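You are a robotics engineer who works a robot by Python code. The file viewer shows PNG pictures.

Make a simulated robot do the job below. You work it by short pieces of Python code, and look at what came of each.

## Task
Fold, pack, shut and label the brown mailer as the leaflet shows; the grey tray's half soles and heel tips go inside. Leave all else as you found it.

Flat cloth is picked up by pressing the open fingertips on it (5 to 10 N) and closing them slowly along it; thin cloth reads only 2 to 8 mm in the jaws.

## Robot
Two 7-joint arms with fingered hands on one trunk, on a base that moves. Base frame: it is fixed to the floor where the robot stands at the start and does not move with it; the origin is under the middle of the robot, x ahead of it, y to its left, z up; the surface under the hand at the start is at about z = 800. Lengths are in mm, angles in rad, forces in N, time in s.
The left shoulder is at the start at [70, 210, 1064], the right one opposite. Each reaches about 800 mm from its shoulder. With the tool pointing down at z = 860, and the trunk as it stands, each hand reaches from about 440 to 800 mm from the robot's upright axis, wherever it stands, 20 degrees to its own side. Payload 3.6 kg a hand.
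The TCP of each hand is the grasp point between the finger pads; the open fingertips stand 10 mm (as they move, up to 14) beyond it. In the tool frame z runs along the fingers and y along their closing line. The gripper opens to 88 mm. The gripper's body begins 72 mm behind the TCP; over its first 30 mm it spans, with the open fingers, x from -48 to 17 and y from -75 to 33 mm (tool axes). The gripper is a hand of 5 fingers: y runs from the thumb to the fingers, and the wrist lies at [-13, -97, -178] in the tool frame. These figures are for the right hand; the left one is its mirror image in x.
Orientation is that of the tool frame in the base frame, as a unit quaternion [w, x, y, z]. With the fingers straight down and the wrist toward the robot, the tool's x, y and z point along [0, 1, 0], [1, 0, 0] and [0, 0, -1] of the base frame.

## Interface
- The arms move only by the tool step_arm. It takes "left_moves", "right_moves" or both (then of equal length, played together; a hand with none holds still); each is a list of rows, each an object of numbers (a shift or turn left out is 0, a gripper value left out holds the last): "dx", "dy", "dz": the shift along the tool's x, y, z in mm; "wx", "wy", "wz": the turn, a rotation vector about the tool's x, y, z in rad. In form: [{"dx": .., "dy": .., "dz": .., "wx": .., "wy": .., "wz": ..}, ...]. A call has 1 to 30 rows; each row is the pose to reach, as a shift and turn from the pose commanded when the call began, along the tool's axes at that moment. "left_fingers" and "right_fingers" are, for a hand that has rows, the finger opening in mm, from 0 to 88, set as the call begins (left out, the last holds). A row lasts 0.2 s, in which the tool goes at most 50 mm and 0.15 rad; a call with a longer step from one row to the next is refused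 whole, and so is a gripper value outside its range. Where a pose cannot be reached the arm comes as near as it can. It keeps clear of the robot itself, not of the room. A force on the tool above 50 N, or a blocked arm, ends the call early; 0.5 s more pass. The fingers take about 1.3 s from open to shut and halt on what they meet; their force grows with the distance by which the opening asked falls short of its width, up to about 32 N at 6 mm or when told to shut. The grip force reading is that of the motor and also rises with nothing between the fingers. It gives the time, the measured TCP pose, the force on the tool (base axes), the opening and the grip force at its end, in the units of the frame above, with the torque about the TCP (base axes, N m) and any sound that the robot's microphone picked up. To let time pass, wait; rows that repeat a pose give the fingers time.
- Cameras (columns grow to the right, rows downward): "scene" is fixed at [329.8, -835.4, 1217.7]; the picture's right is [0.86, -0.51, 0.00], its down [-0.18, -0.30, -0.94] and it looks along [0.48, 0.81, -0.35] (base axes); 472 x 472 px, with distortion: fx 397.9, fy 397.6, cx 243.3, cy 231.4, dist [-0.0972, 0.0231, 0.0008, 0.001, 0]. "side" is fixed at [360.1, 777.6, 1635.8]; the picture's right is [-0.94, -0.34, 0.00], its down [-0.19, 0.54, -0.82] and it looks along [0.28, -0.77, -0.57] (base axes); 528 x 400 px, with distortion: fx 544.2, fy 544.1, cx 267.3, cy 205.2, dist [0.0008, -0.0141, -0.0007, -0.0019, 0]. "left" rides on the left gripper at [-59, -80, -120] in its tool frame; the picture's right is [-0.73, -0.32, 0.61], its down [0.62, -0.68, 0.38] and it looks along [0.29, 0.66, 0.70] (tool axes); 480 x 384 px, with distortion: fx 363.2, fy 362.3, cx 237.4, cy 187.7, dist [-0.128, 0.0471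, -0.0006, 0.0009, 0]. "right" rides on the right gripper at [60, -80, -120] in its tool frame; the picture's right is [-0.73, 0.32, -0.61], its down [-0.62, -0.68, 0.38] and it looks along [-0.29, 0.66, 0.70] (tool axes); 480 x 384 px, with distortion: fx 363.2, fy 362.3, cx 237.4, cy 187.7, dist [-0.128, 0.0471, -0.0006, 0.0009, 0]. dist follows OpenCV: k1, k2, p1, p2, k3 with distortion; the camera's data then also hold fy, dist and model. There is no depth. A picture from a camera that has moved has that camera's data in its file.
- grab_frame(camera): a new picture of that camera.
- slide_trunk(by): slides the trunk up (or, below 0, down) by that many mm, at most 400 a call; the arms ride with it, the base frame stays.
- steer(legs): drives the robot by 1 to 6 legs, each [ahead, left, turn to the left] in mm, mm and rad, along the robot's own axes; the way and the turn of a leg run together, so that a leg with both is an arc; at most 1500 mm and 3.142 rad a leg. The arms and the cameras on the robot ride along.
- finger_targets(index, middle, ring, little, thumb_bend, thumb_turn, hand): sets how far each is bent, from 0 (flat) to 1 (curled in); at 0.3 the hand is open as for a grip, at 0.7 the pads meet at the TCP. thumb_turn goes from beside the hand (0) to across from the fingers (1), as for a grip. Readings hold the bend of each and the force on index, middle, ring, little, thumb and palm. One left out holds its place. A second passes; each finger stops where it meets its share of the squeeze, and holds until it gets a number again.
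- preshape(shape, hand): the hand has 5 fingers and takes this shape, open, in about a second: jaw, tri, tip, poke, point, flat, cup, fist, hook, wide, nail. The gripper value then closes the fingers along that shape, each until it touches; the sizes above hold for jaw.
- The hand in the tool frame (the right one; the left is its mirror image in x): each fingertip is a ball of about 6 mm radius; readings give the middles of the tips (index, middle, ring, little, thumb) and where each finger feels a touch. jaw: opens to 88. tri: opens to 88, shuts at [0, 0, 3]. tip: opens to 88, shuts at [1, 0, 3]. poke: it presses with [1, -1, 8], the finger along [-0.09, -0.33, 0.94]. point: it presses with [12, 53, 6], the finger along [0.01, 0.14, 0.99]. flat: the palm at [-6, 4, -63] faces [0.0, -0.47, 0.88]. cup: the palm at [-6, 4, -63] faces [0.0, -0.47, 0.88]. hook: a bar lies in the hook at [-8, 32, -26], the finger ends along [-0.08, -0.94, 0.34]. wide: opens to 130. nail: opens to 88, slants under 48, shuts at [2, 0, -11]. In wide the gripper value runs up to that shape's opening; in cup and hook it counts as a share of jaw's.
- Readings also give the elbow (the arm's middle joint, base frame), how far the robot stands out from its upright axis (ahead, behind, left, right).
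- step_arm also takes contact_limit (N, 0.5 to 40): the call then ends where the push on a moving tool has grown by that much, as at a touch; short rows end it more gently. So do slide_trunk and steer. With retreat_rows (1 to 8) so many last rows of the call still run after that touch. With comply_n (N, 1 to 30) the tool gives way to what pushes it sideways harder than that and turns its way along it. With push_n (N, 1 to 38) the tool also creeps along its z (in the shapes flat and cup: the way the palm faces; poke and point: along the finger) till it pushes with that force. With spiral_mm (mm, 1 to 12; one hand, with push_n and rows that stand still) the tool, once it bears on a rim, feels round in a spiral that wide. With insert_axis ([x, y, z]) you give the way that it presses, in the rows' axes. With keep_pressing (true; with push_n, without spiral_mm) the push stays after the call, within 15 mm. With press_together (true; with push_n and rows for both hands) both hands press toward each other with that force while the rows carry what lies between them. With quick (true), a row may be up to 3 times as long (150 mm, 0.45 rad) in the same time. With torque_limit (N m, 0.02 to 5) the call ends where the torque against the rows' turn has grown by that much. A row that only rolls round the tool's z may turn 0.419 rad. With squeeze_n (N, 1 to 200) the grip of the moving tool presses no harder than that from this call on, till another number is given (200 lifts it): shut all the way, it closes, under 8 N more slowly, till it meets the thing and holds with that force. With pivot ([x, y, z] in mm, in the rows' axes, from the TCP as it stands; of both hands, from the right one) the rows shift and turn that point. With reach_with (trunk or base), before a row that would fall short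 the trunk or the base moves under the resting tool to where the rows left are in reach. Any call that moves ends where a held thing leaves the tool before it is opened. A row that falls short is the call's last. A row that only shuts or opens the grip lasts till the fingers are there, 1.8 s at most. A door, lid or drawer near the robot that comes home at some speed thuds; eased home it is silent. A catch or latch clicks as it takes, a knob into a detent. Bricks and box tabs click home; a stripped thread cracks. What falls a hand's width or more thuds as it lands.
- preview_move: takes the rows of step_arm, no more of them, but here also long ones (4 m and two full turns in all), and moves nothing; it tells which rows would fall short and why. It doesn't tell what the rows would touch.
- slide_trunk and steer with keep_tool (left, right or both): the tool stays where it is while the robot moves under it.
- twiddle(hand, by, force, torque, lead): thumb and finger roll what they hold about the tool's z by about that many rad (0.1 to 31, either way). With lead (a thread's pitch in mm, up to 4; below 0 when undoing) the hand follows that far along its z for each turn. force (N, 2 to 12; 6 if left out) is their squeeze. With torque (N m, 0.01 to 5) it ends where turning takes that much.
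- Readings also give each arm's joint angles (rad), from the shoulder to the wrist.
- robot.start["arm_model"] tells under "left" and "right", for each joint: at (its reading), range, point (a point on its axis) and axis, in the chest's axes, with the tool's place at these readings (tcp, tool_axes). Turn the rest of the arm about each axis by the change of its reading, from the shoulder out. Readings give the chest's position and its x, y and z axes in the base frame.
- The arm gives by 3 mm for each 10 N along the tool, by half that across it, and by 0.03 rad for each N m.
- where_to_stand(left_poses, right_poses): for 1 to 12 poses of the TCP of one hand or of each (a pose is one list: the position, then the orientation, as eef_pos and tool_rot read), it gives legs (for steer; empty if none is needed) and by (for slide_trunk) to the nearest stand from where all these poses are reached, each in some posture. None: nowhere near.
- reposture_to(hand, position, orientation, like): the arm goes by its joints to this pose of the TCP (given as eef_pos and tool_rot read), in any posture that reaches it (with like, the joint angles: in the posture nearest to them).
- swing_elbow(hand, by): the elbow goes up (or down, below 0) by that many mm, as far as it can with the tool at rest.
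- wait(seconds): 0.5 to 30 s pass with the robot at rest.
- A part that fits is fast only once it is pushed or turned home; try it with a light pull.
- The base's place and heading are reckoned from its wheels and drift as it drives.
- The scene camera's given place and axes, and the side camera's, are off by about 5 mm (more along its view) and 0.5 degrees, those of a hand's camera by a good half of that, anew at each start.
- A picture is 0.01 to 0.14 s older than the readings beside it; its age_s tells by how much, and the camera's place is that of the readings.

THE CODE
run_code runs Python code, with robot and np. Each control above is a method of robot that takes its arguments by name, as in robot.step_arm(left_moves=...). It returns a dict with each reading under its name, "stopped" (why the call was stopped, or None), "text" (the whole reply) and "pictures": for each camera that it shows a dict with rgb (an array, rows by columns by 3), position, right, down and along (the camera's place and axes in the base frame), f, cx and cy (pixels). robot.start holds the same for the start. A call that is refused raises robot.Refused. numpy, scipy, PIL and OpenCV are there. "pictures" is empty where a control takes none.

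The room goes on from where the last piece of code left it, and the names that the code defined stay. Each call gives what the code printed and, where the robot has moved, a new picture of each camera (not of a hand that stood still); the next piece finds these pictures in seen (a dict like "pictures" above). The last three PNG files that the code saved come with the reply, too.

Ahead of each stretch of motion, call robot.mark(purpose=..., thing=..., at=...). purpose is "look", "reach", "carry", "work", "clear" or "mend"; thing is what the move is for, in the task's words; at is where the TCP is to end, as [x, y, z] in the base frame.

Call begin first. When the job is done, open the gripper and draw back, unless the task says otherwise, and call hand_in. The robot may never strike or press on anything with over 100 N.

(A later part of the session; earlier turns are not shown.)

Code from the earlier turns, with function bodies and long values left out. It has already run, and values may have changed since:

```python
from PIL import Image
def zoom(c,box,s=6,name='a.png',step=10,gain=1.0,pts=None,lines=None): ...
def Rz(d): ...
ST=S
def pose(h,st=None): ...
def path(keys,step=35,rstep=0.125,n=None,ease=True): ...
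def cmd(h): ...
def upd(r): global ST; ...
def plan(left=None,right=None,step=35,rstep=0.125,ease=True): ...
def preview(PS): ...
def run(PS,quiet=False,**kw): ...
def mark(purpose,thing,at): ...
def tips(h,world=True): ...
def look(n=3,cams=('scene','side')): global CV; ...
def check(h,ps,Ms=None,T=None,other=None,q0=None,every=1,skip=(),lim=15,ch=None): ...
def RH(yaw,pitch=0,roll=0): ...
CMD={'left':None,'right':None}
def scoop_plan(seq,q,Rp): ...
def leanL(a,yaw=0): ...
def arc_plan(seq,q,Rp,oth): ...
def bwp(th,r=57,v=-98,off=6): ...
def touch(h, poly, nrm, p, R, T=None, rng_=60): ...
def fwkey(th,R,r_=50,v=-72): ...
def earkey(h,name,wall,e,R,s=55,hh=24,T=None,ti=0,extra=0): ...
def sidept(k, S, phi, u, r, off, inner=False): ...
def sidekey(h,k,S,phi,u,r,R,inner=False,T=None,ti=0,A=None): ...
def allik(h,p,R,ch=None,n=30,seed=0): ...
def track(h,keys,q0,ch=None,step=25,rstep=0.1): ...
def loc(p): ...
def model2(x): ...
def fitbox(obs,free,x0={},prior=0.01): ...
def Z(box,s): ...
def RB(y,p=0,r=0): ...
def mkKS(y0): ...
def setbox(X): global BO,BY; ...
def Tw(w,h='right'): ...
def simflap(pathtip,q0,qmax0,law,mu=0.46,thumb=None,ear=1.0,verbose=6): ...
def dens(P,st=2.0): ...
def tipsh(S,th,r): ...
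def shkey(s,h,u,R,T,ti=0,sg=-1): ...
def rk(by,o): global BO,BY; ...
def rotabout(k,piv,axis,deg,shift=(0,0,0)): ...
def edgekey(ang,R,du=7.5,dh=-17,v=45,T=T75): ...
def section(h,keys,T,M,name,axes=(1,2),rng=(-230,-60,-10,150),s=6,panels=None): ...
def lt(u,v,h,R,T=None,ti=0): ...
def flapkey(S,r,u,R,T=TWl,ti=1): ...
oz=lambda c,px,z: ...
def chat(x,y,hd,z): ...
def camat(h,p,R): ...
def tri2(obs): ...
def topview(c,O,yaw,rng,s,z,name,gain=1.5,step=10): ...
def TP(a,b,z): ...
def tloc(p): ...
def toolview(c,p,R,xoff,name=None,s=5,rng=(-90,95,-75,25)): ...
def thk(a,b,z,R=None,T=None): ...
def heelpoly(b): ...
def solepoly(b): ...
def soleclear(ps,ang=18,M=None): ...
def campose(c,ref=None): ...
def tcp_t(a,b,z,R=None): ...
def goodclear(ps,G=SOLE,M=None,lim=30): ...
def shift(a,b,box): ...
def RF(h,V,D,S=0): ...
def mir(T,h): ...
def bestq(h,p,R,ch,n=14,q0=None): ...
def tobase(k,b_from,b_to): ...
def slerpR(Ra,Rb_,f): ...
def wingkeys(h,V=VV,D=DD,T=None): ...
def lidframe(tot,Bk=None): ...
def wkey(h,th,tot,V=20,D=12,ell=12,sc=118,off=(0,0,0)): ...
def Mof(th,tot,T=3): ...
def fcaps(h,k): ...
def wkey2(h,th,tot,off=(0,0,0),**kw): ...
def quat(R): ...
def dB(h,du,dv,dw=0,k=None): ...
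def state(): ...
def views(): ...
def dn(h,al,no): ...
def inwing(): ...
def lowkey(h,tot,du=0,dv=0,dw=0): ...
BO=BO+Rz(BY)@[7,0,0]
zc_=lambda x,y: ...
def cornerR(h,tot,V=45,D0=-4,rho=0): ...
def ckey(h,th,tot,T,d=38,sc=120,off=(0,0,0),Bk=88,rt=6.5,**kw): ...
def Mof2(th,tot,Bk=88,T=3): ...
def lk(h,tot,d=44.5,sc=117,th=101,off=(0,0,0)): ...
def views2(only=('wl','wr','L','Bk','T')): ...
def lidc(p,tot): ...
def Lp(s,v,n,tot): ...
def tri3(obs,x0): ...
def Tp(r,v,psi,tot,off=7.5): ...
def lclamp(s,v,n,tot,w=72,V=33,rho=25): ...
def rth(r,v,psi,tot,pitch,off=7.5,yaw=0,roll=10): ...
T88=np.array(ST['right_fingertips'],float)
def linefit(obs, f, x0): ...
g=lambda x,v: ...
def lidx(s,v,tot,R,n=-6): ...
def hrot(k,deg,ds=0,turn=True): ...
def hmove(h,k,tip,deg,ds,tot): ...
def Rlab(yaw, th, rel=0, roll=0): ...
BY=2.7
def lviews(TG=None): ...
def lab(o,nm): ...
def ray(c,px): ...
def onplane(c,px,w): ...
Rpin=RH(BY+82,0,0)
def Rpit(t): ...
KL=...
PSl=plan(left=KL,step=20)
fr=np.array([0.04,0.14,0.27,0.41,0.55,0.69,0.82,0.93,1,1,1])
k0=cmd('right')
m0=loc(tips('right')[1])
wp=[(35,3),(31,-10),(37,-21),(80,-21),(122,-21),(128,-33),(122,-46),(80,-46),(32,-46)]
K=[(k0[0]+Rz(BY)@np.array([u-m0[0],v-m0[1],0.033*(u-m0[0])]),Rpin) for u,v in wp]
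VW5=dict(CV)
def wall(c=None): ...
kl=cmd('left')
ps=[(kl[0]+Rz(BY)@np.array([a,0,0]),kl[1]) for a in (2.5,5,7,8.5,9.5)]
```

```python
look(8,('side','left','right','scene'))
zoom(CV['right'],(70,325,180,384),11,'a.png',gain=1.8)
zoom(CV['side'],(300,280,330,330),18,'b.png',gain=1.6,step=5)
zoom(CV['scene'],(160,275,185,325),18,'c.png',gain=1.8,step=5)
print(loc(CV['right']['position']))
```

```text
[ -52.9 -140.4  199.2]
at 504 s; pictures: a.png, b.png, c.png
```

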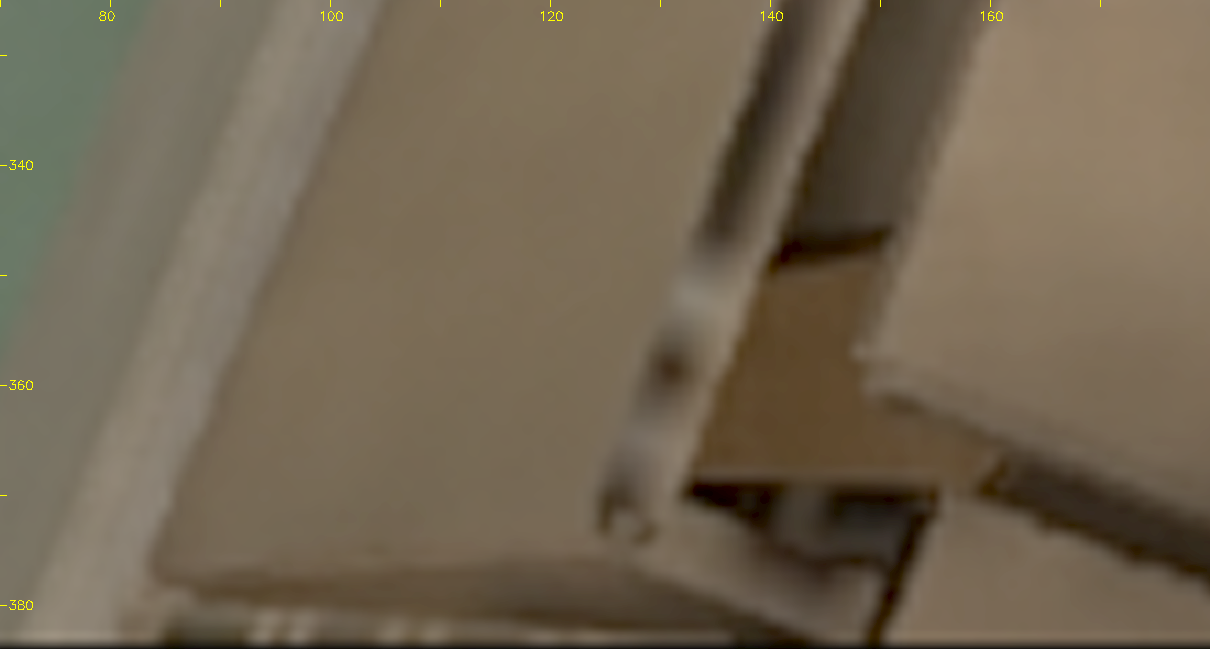

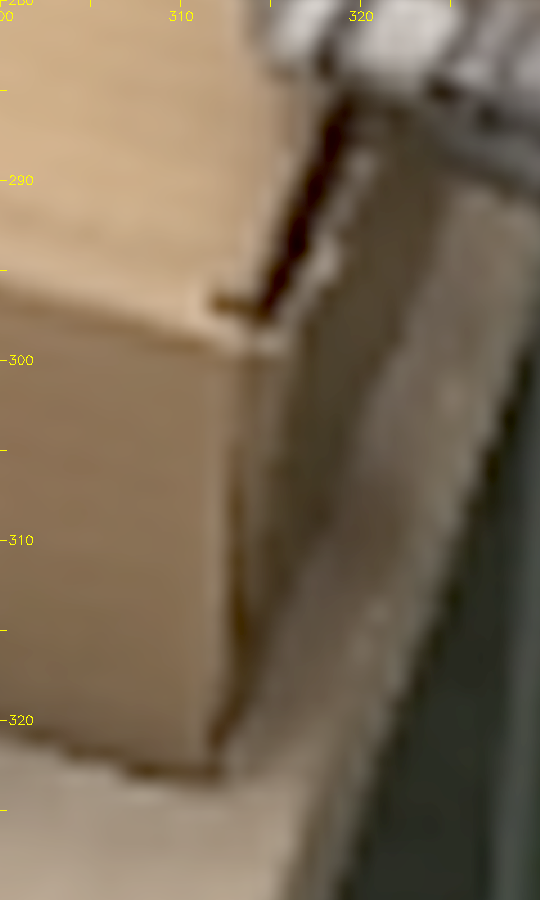

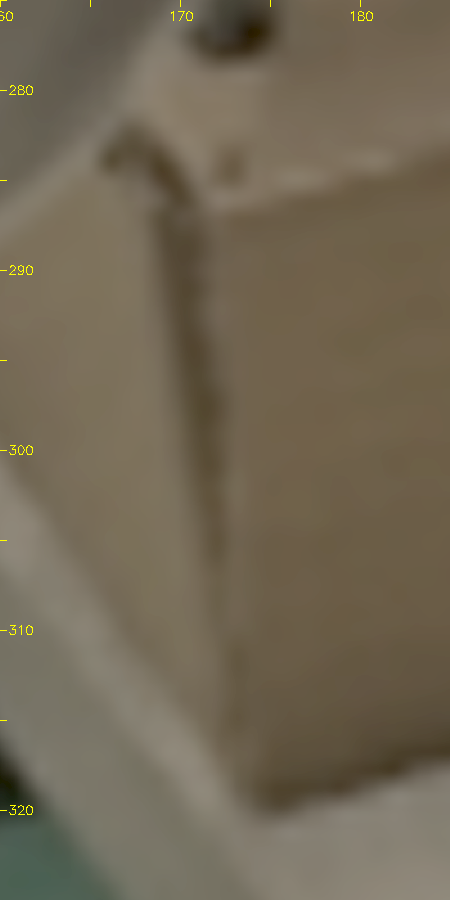

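```python
print('top outer',onplane('right',(125,369),70.5),onplane('right',(140,326),70.5),'top inner',onplane('right',(132.5,369),70.5))
print('bottom outer',onplane('right',(84,376),-1),onplane('right',(104,326),-1))
print('strip end',onplane('right',(155,370),71),onplane('right',(149,383),71),'lid corner',onplane('right',(148.5,357),66.5))
for cam,a,b,c_,d_ in (('side',(316.2,299.3),(313,322.5),(312.2,299.5),(311,322.5)),):
    for nm,px,v in (('F top',a,124.5),('F bot',b,124.5),('S top',c_,127),('S bot',d_,127)):
        o,d=ray(CV[cam],px); w=70.5 if 'top' in nm else -1; print(nm,loc(o+d*(BO[2]+w-o[2])/d[2]).round(1))
for nm,px in (('F top',(168.3,286.5)),('F bot',(172.6,318.5)),('S top',(172,286.7)),('S bot',(174.3,319.8))):
    o,d=ray(CV['scene'],px); ol,dl=loc(o),Rz(-BY)@d; v=-124.5 if nm[0]=='F' else -127; print(nm,(ol+dl*(v-ol[1])/dl[1]).round(1))
```

```text
top outer [  -6.  -123.6   70.5] [  -6.3 -108.4   70.5] top inner [  -3.5 -122.8   70.5]
bottom outer [   1. -124.   -1.] [  0.6 -98.2  -1. ]
strip end [   4.4 -120.6   71. ] [   3.8 -125.2   71. ] lid corner [   2.4 -116.5   66.5]
F top [ -3.1 126.2  70.5]
F bot [  1.2 121.6  -1. ]
S top [  4.1 129.3  70.5]
S bot [  5. 123.  -1.]
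F top [  -7.8 -124.5   70.4]
F bot [  -4.  -124.5    2.6]
S top [  -1.9 -127.    69.6]
S bot [  -1.8 -127.     0.5]
at 504 s; pictures: none, as the robot has not moved
```

```python
CMD['right']=None; CMD['left']=None; kl,kr=cmd('left'),cmd('right')
KL=[(kl[0]+np.array([-30,6,4]),kl[1]),(kl[0]+np.array([-70,90,60]),slerpR(kl[1],Rlab(-15,28),0.6)),(np.array([480,130,960.]),Rlab(-15,28))]
KR=[(kr[0]+np.array([0,-3,36]),kr[1]),(kr[0]+np.array([-22,-55,85]),slerpR(kr[1],RH(40,-35,10),0.5)),(np.array([520,-300,985.]),RH(40,-35,10))]
PS=plan(left=KL,right=KR,step=32)
check('left',PS['left'],None,Tw(88,'left'),lim=12); check('right',PS['right'],None,T88,lim=12); preview(PS)
```

```text
0 [526. -43. 872.] ik 0/0 m0.58 j4 []
1 [503. -34. 878.] ik 0/0 m0.51 j4 []
2 [488. -17. 891.] ik 0/0 m0.41 j4 []
3 [478.   2. 905.] ik 0/0 m0.31 j4 []
4 [472.  23. 919.] ik 0/0 m0.23 j4 []
5 [469.  45. 931.] ik 0/0 m0.17 j4 []
6 [469.  69. 941.] ik 0/0 m0.12 j4 []
7 [471.  94. 950.] ik 0/0 m0.10 j4 []
8 [476. 118. 957.] ik 0/0 m0.09 j4 []
9 [480. 130. 960.] ik 0/0 m0.10 j4 []
0 [ 560. -174.  895.] ik 0/0 m0.31 j6 [(10.4, 'L', 'f1_5')]
1 [ 560. -178.  922.] ik 0/0 m0.30 j6 []
2 [ 556. -188.  939.] ik 0/0 m0.38 j6 []
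3 [ 549. -202.  951.] ik 0/0 m0.43 j4 []
4 [ 541. -219.  961.] ik 0/0 m0.36 j4 []
5 [ 536. -235.  968.] ik 0/0 m0.30 j4 []
6 [ 531. -252.  975.] ik 0/0 m0.26 j4 []
7 [ 526. -270.  980.] ik 0/0 m0.23 j4 []
8 [ 522. -290.  984.] ik 0/0 m0.21 j4 []
9 [ 520. -300.  985.] ik 0/0 m0.10 j5 []
10 rows; every row is in reach
left fingertips at the last pose, as now bent (base frame): [[491.0, 122.0, 975.0], [495.0, 135.0, 976.0], [496.0, 150.0, 978.0], [492.0, 164.0, 984.0], [474.0, 132.0, 938.0]]
right fingertips at the last pose, as now bent (base frame): [[533.0, -283.0, 994.0], [543.0, -293.0, 992.0], [552.0, -303.0, 993.0], [559.0, -317.0, 1000.0], [507.0, -311.0, 967.0]]
at 504 s; pictures: scene, side
```

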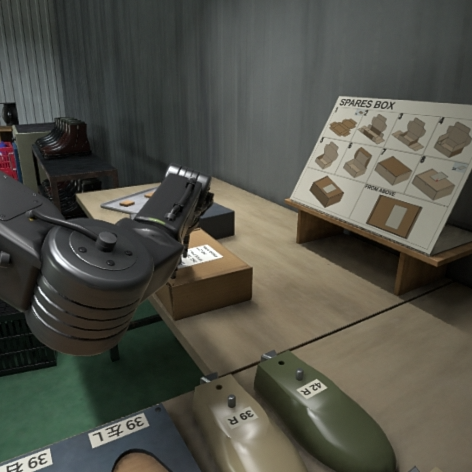

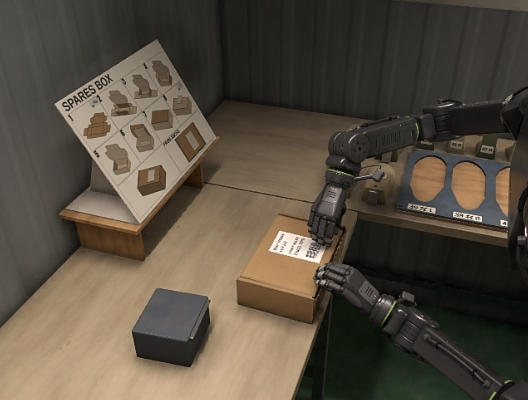

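```python
Rle=Rlab(-18,28); Rre=RH(55,-28,5)
KL=[(kl[0]+np.array([-26,8,5]),kl[1]),(kl[0]+np.array([-45,90,45]),slerpR(kl[1],Rle,0.6)),(np.array([500,150,930.]),Rle)]
KR=[(kr[0]+np.array([0,-2,40]),kr[1]),(kr[0]+np.array([-10,-55,85]),slerpR(kr[1],Rre,0.5)),(np.array([540,-300,985.]),Rre)]
PS=plan(left=KL,right=KR,step=32)
check('left',PS['left'],None,Tw(88,'left'),lim=12,every=2); check('right',PS['right'],None,T88,lim=12,every=2)
mark('clear','brown mailer',KR[-1][0])
for h in ('left','right'): ST[h+'_touch']=[None]*5
r=run(PS,left_fingers=88,right_fingers=88,squeeze_n=200)
r=upd(robot.wait(seconds=2.0)); print(r['left_width'],r['right_width'],r.get('heard'))
look(6,('side','left','right','scene'))
zoom(CV['side'],(225,195,365,335),7,'a.png',gain=1.1); zoom(CV['right'],(0,0,480,384),2.2,'b.png',gain=1.1); zoom(CV['scene'],(110,200,280,345),6,'c.png',gain=1.3)
```

```text
0 [525. -41. 873.] ik 0/0 m0.57 j4 []
2 [499.  -1. 897.] ik 0/0 m0.38 j4 []
4 [494.  51. 918.] ik 0/0 m0.25 j4 []
6 [495. 108. 927.] ik 0/0 m0.23 j4 []
8 [500. 150. 930.] ik 0/0 m0.27 j4 []
0 [ 560. -174.  893.] ik 0/0 m0.31 j6 [(8.5, 'L', 'f1_5')]
2 [ 558. -184.  938.] ik 0/0 m0.33 j6 []
4 [ 551. -223.  963.] ik 0/0 m0.44 j4 []
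6 [ 545. -265.  979.] ik 0/0 m0.38 j4 []
8 [ 540. -300.  985.] ik 0/0 m0.37 j4 []
t 507.0 stopped None [] {"left joints allow a turn about the tool's z of": [2.967, -1.222], "right joints allow a turn about the tool's z of": [0.175, -2.793]}
  left [502.8, 149.5, 929.7] F [0.0, 0.1, 0.1] w 80.9 ff [0.0, 0.0, 0.0, 0.0, 0.1, 0.0]  err [ 2.8 -0.5 -0.3] 0.4deg q [-0.78, 0.93, -0.04, 2.24, 1.15, 0.54, -0.52]
  right [540.2, -301.5, 983.8] F [-0.9, 0.0, 0.8] w 79.3 ff [0.0, 0.0, 0.1, 0.0, 0.0, 0.0]  err [ 0.2 -1.5 -1.2] 0.7deg q [0.44, 1.42, -0.7, 2.15, 2.13, -0.48, -0.83]
80.9 79.3 None
at 513 s; pictures: scene, right, left, side, a.png, b.png, c.png
```

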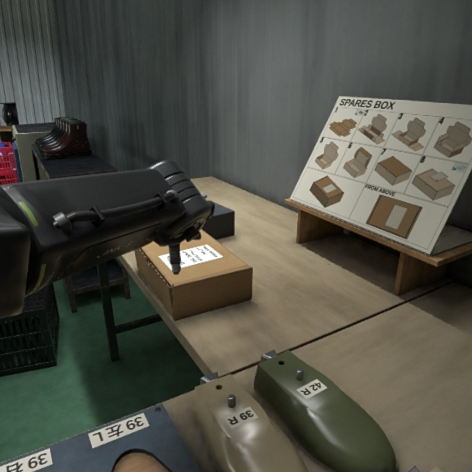

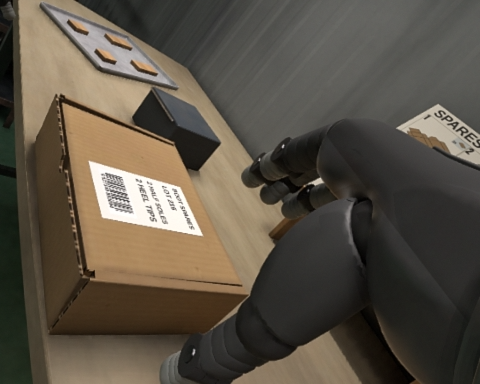

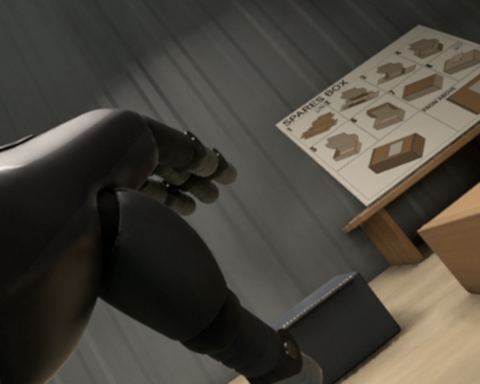

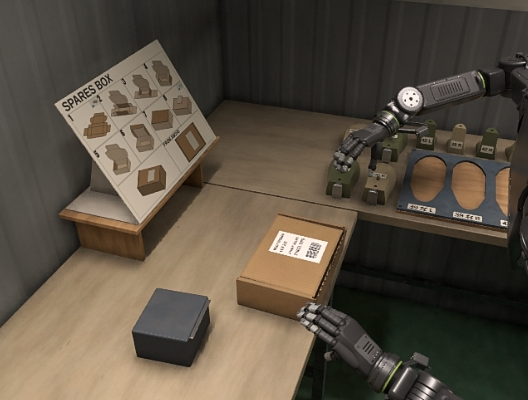

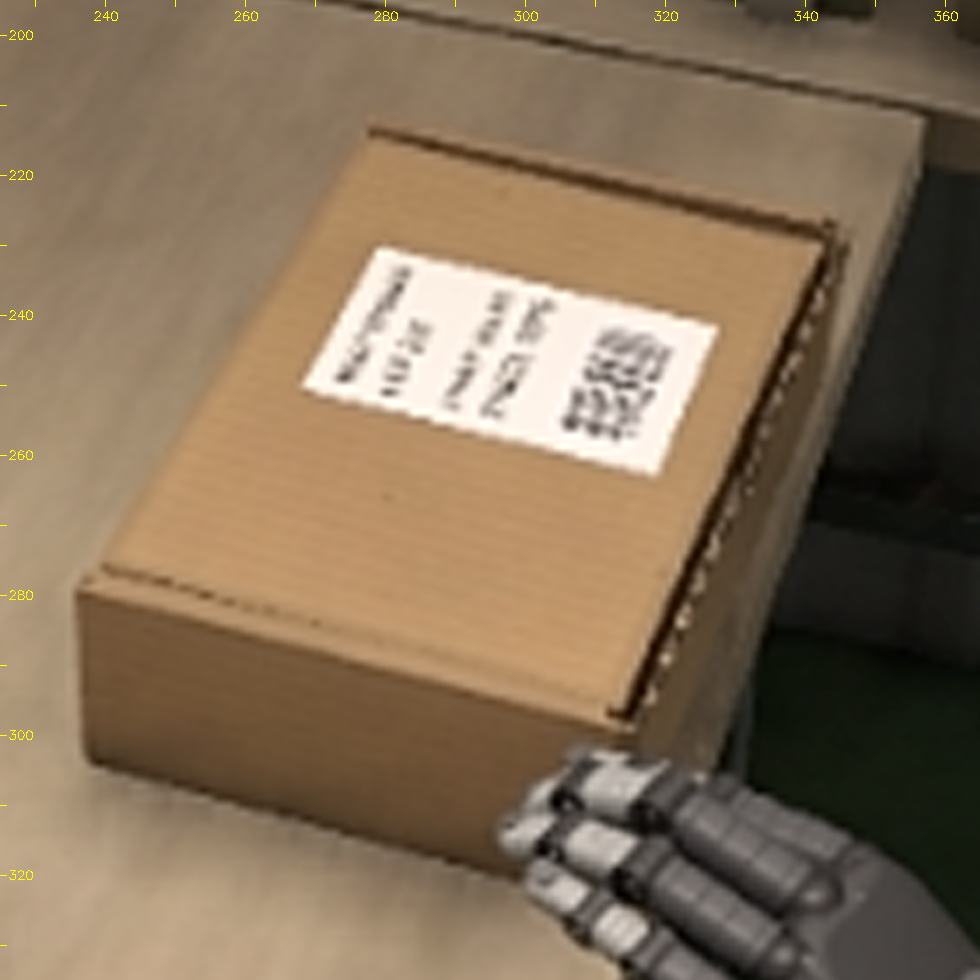

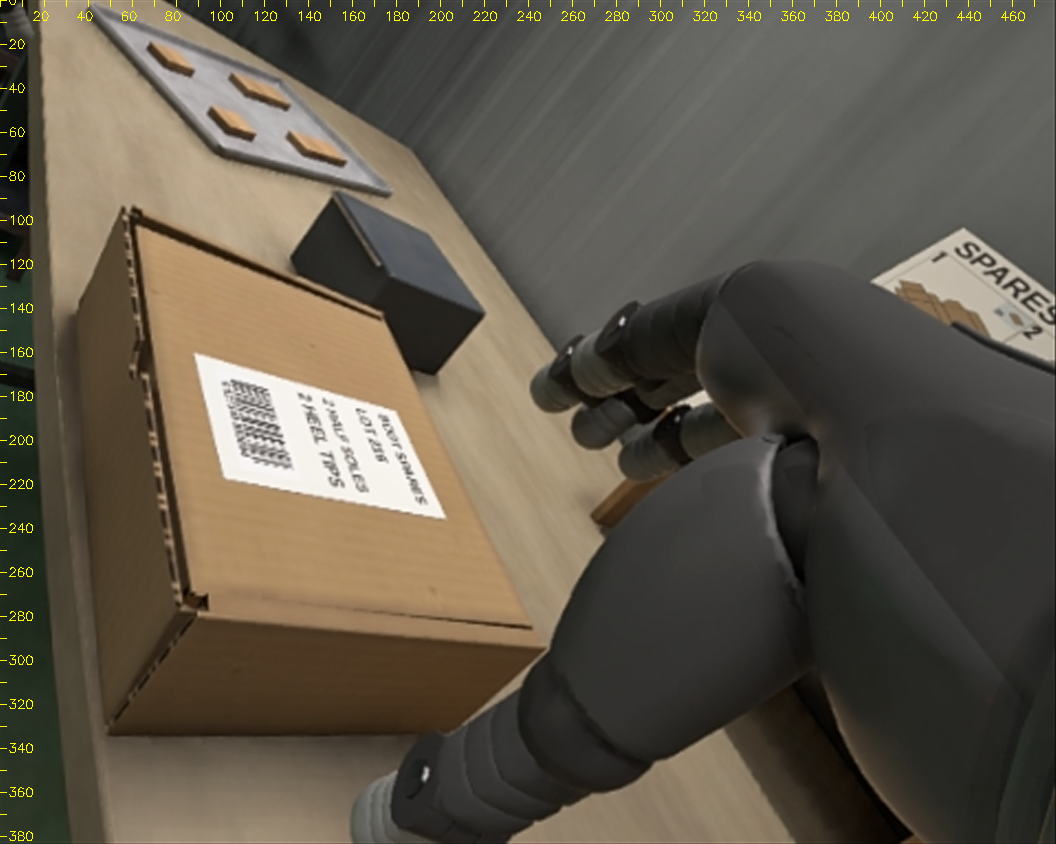

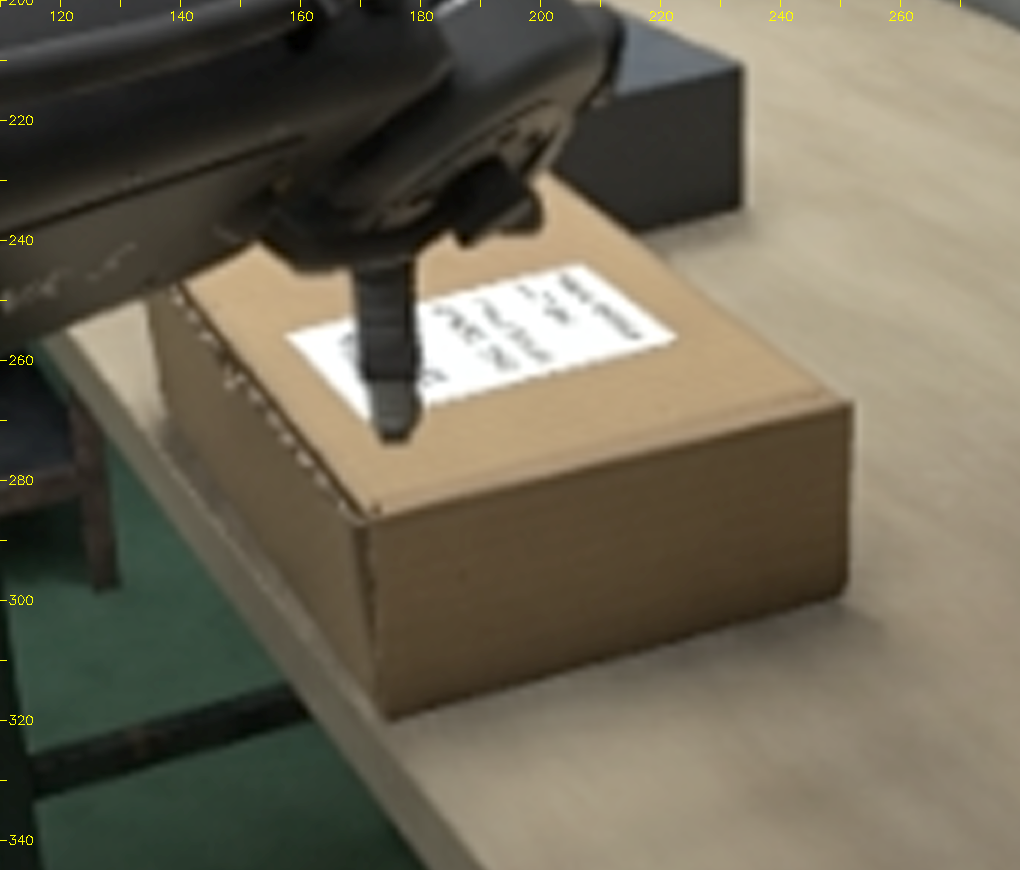

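```python
from PIL import Image
for cam in ["scene","side"]:
    r = robot.grab_frame(camera=cam)
    p = r["pictures"][cam] if "pictures" in r and cam in r["pictures"] else r
    im = Image.fromarray(np.asarray(p["rgb"]).astype(np.uint8))
    im = im.resize((im.width*2, im.height*2), Image.LANCZOS)
    im.save(f"final_{cam}.png")
    print(cam, im.size)
```

```text
scene (944, 944)
side (1056, 800)
at 515 s; pictures: final_scene.png, final_side.png
```

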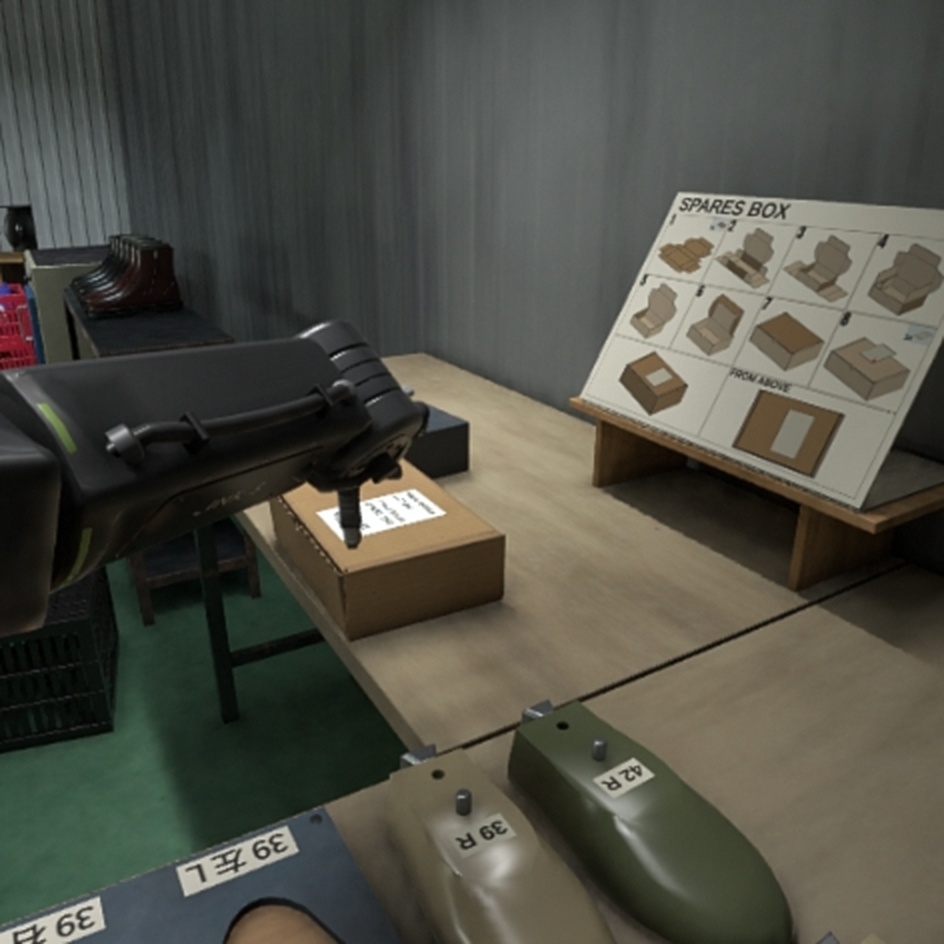

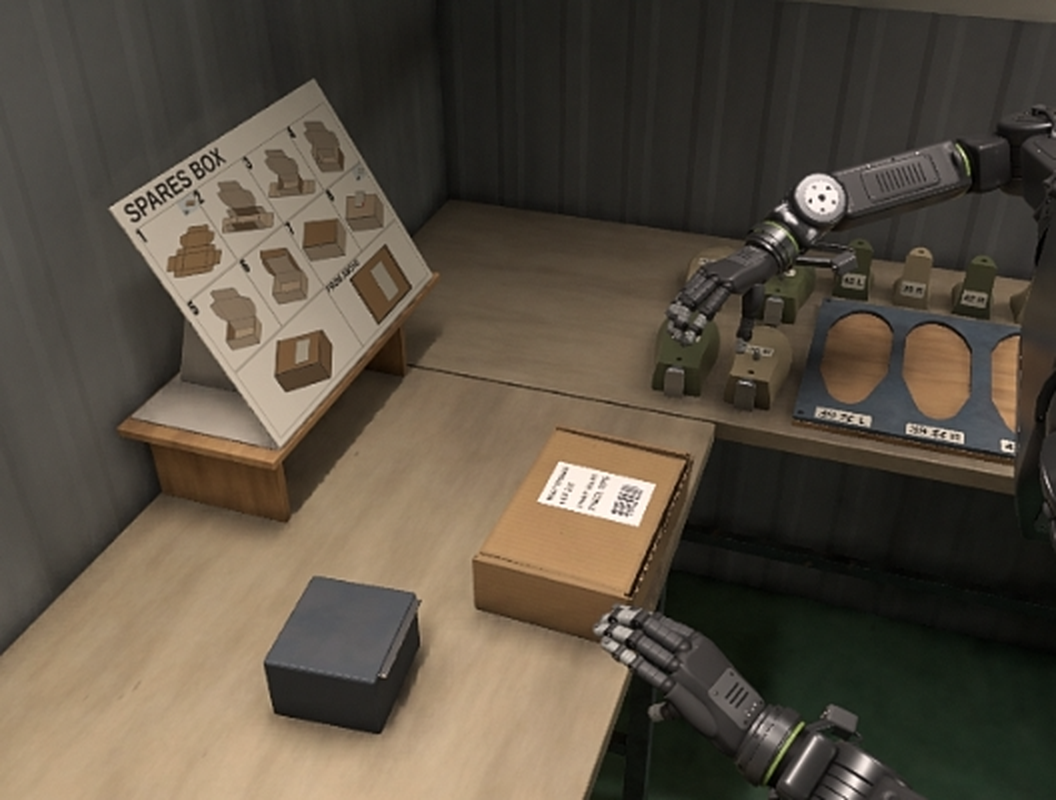

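Request:
hand_in()

```text
Handed in.
```

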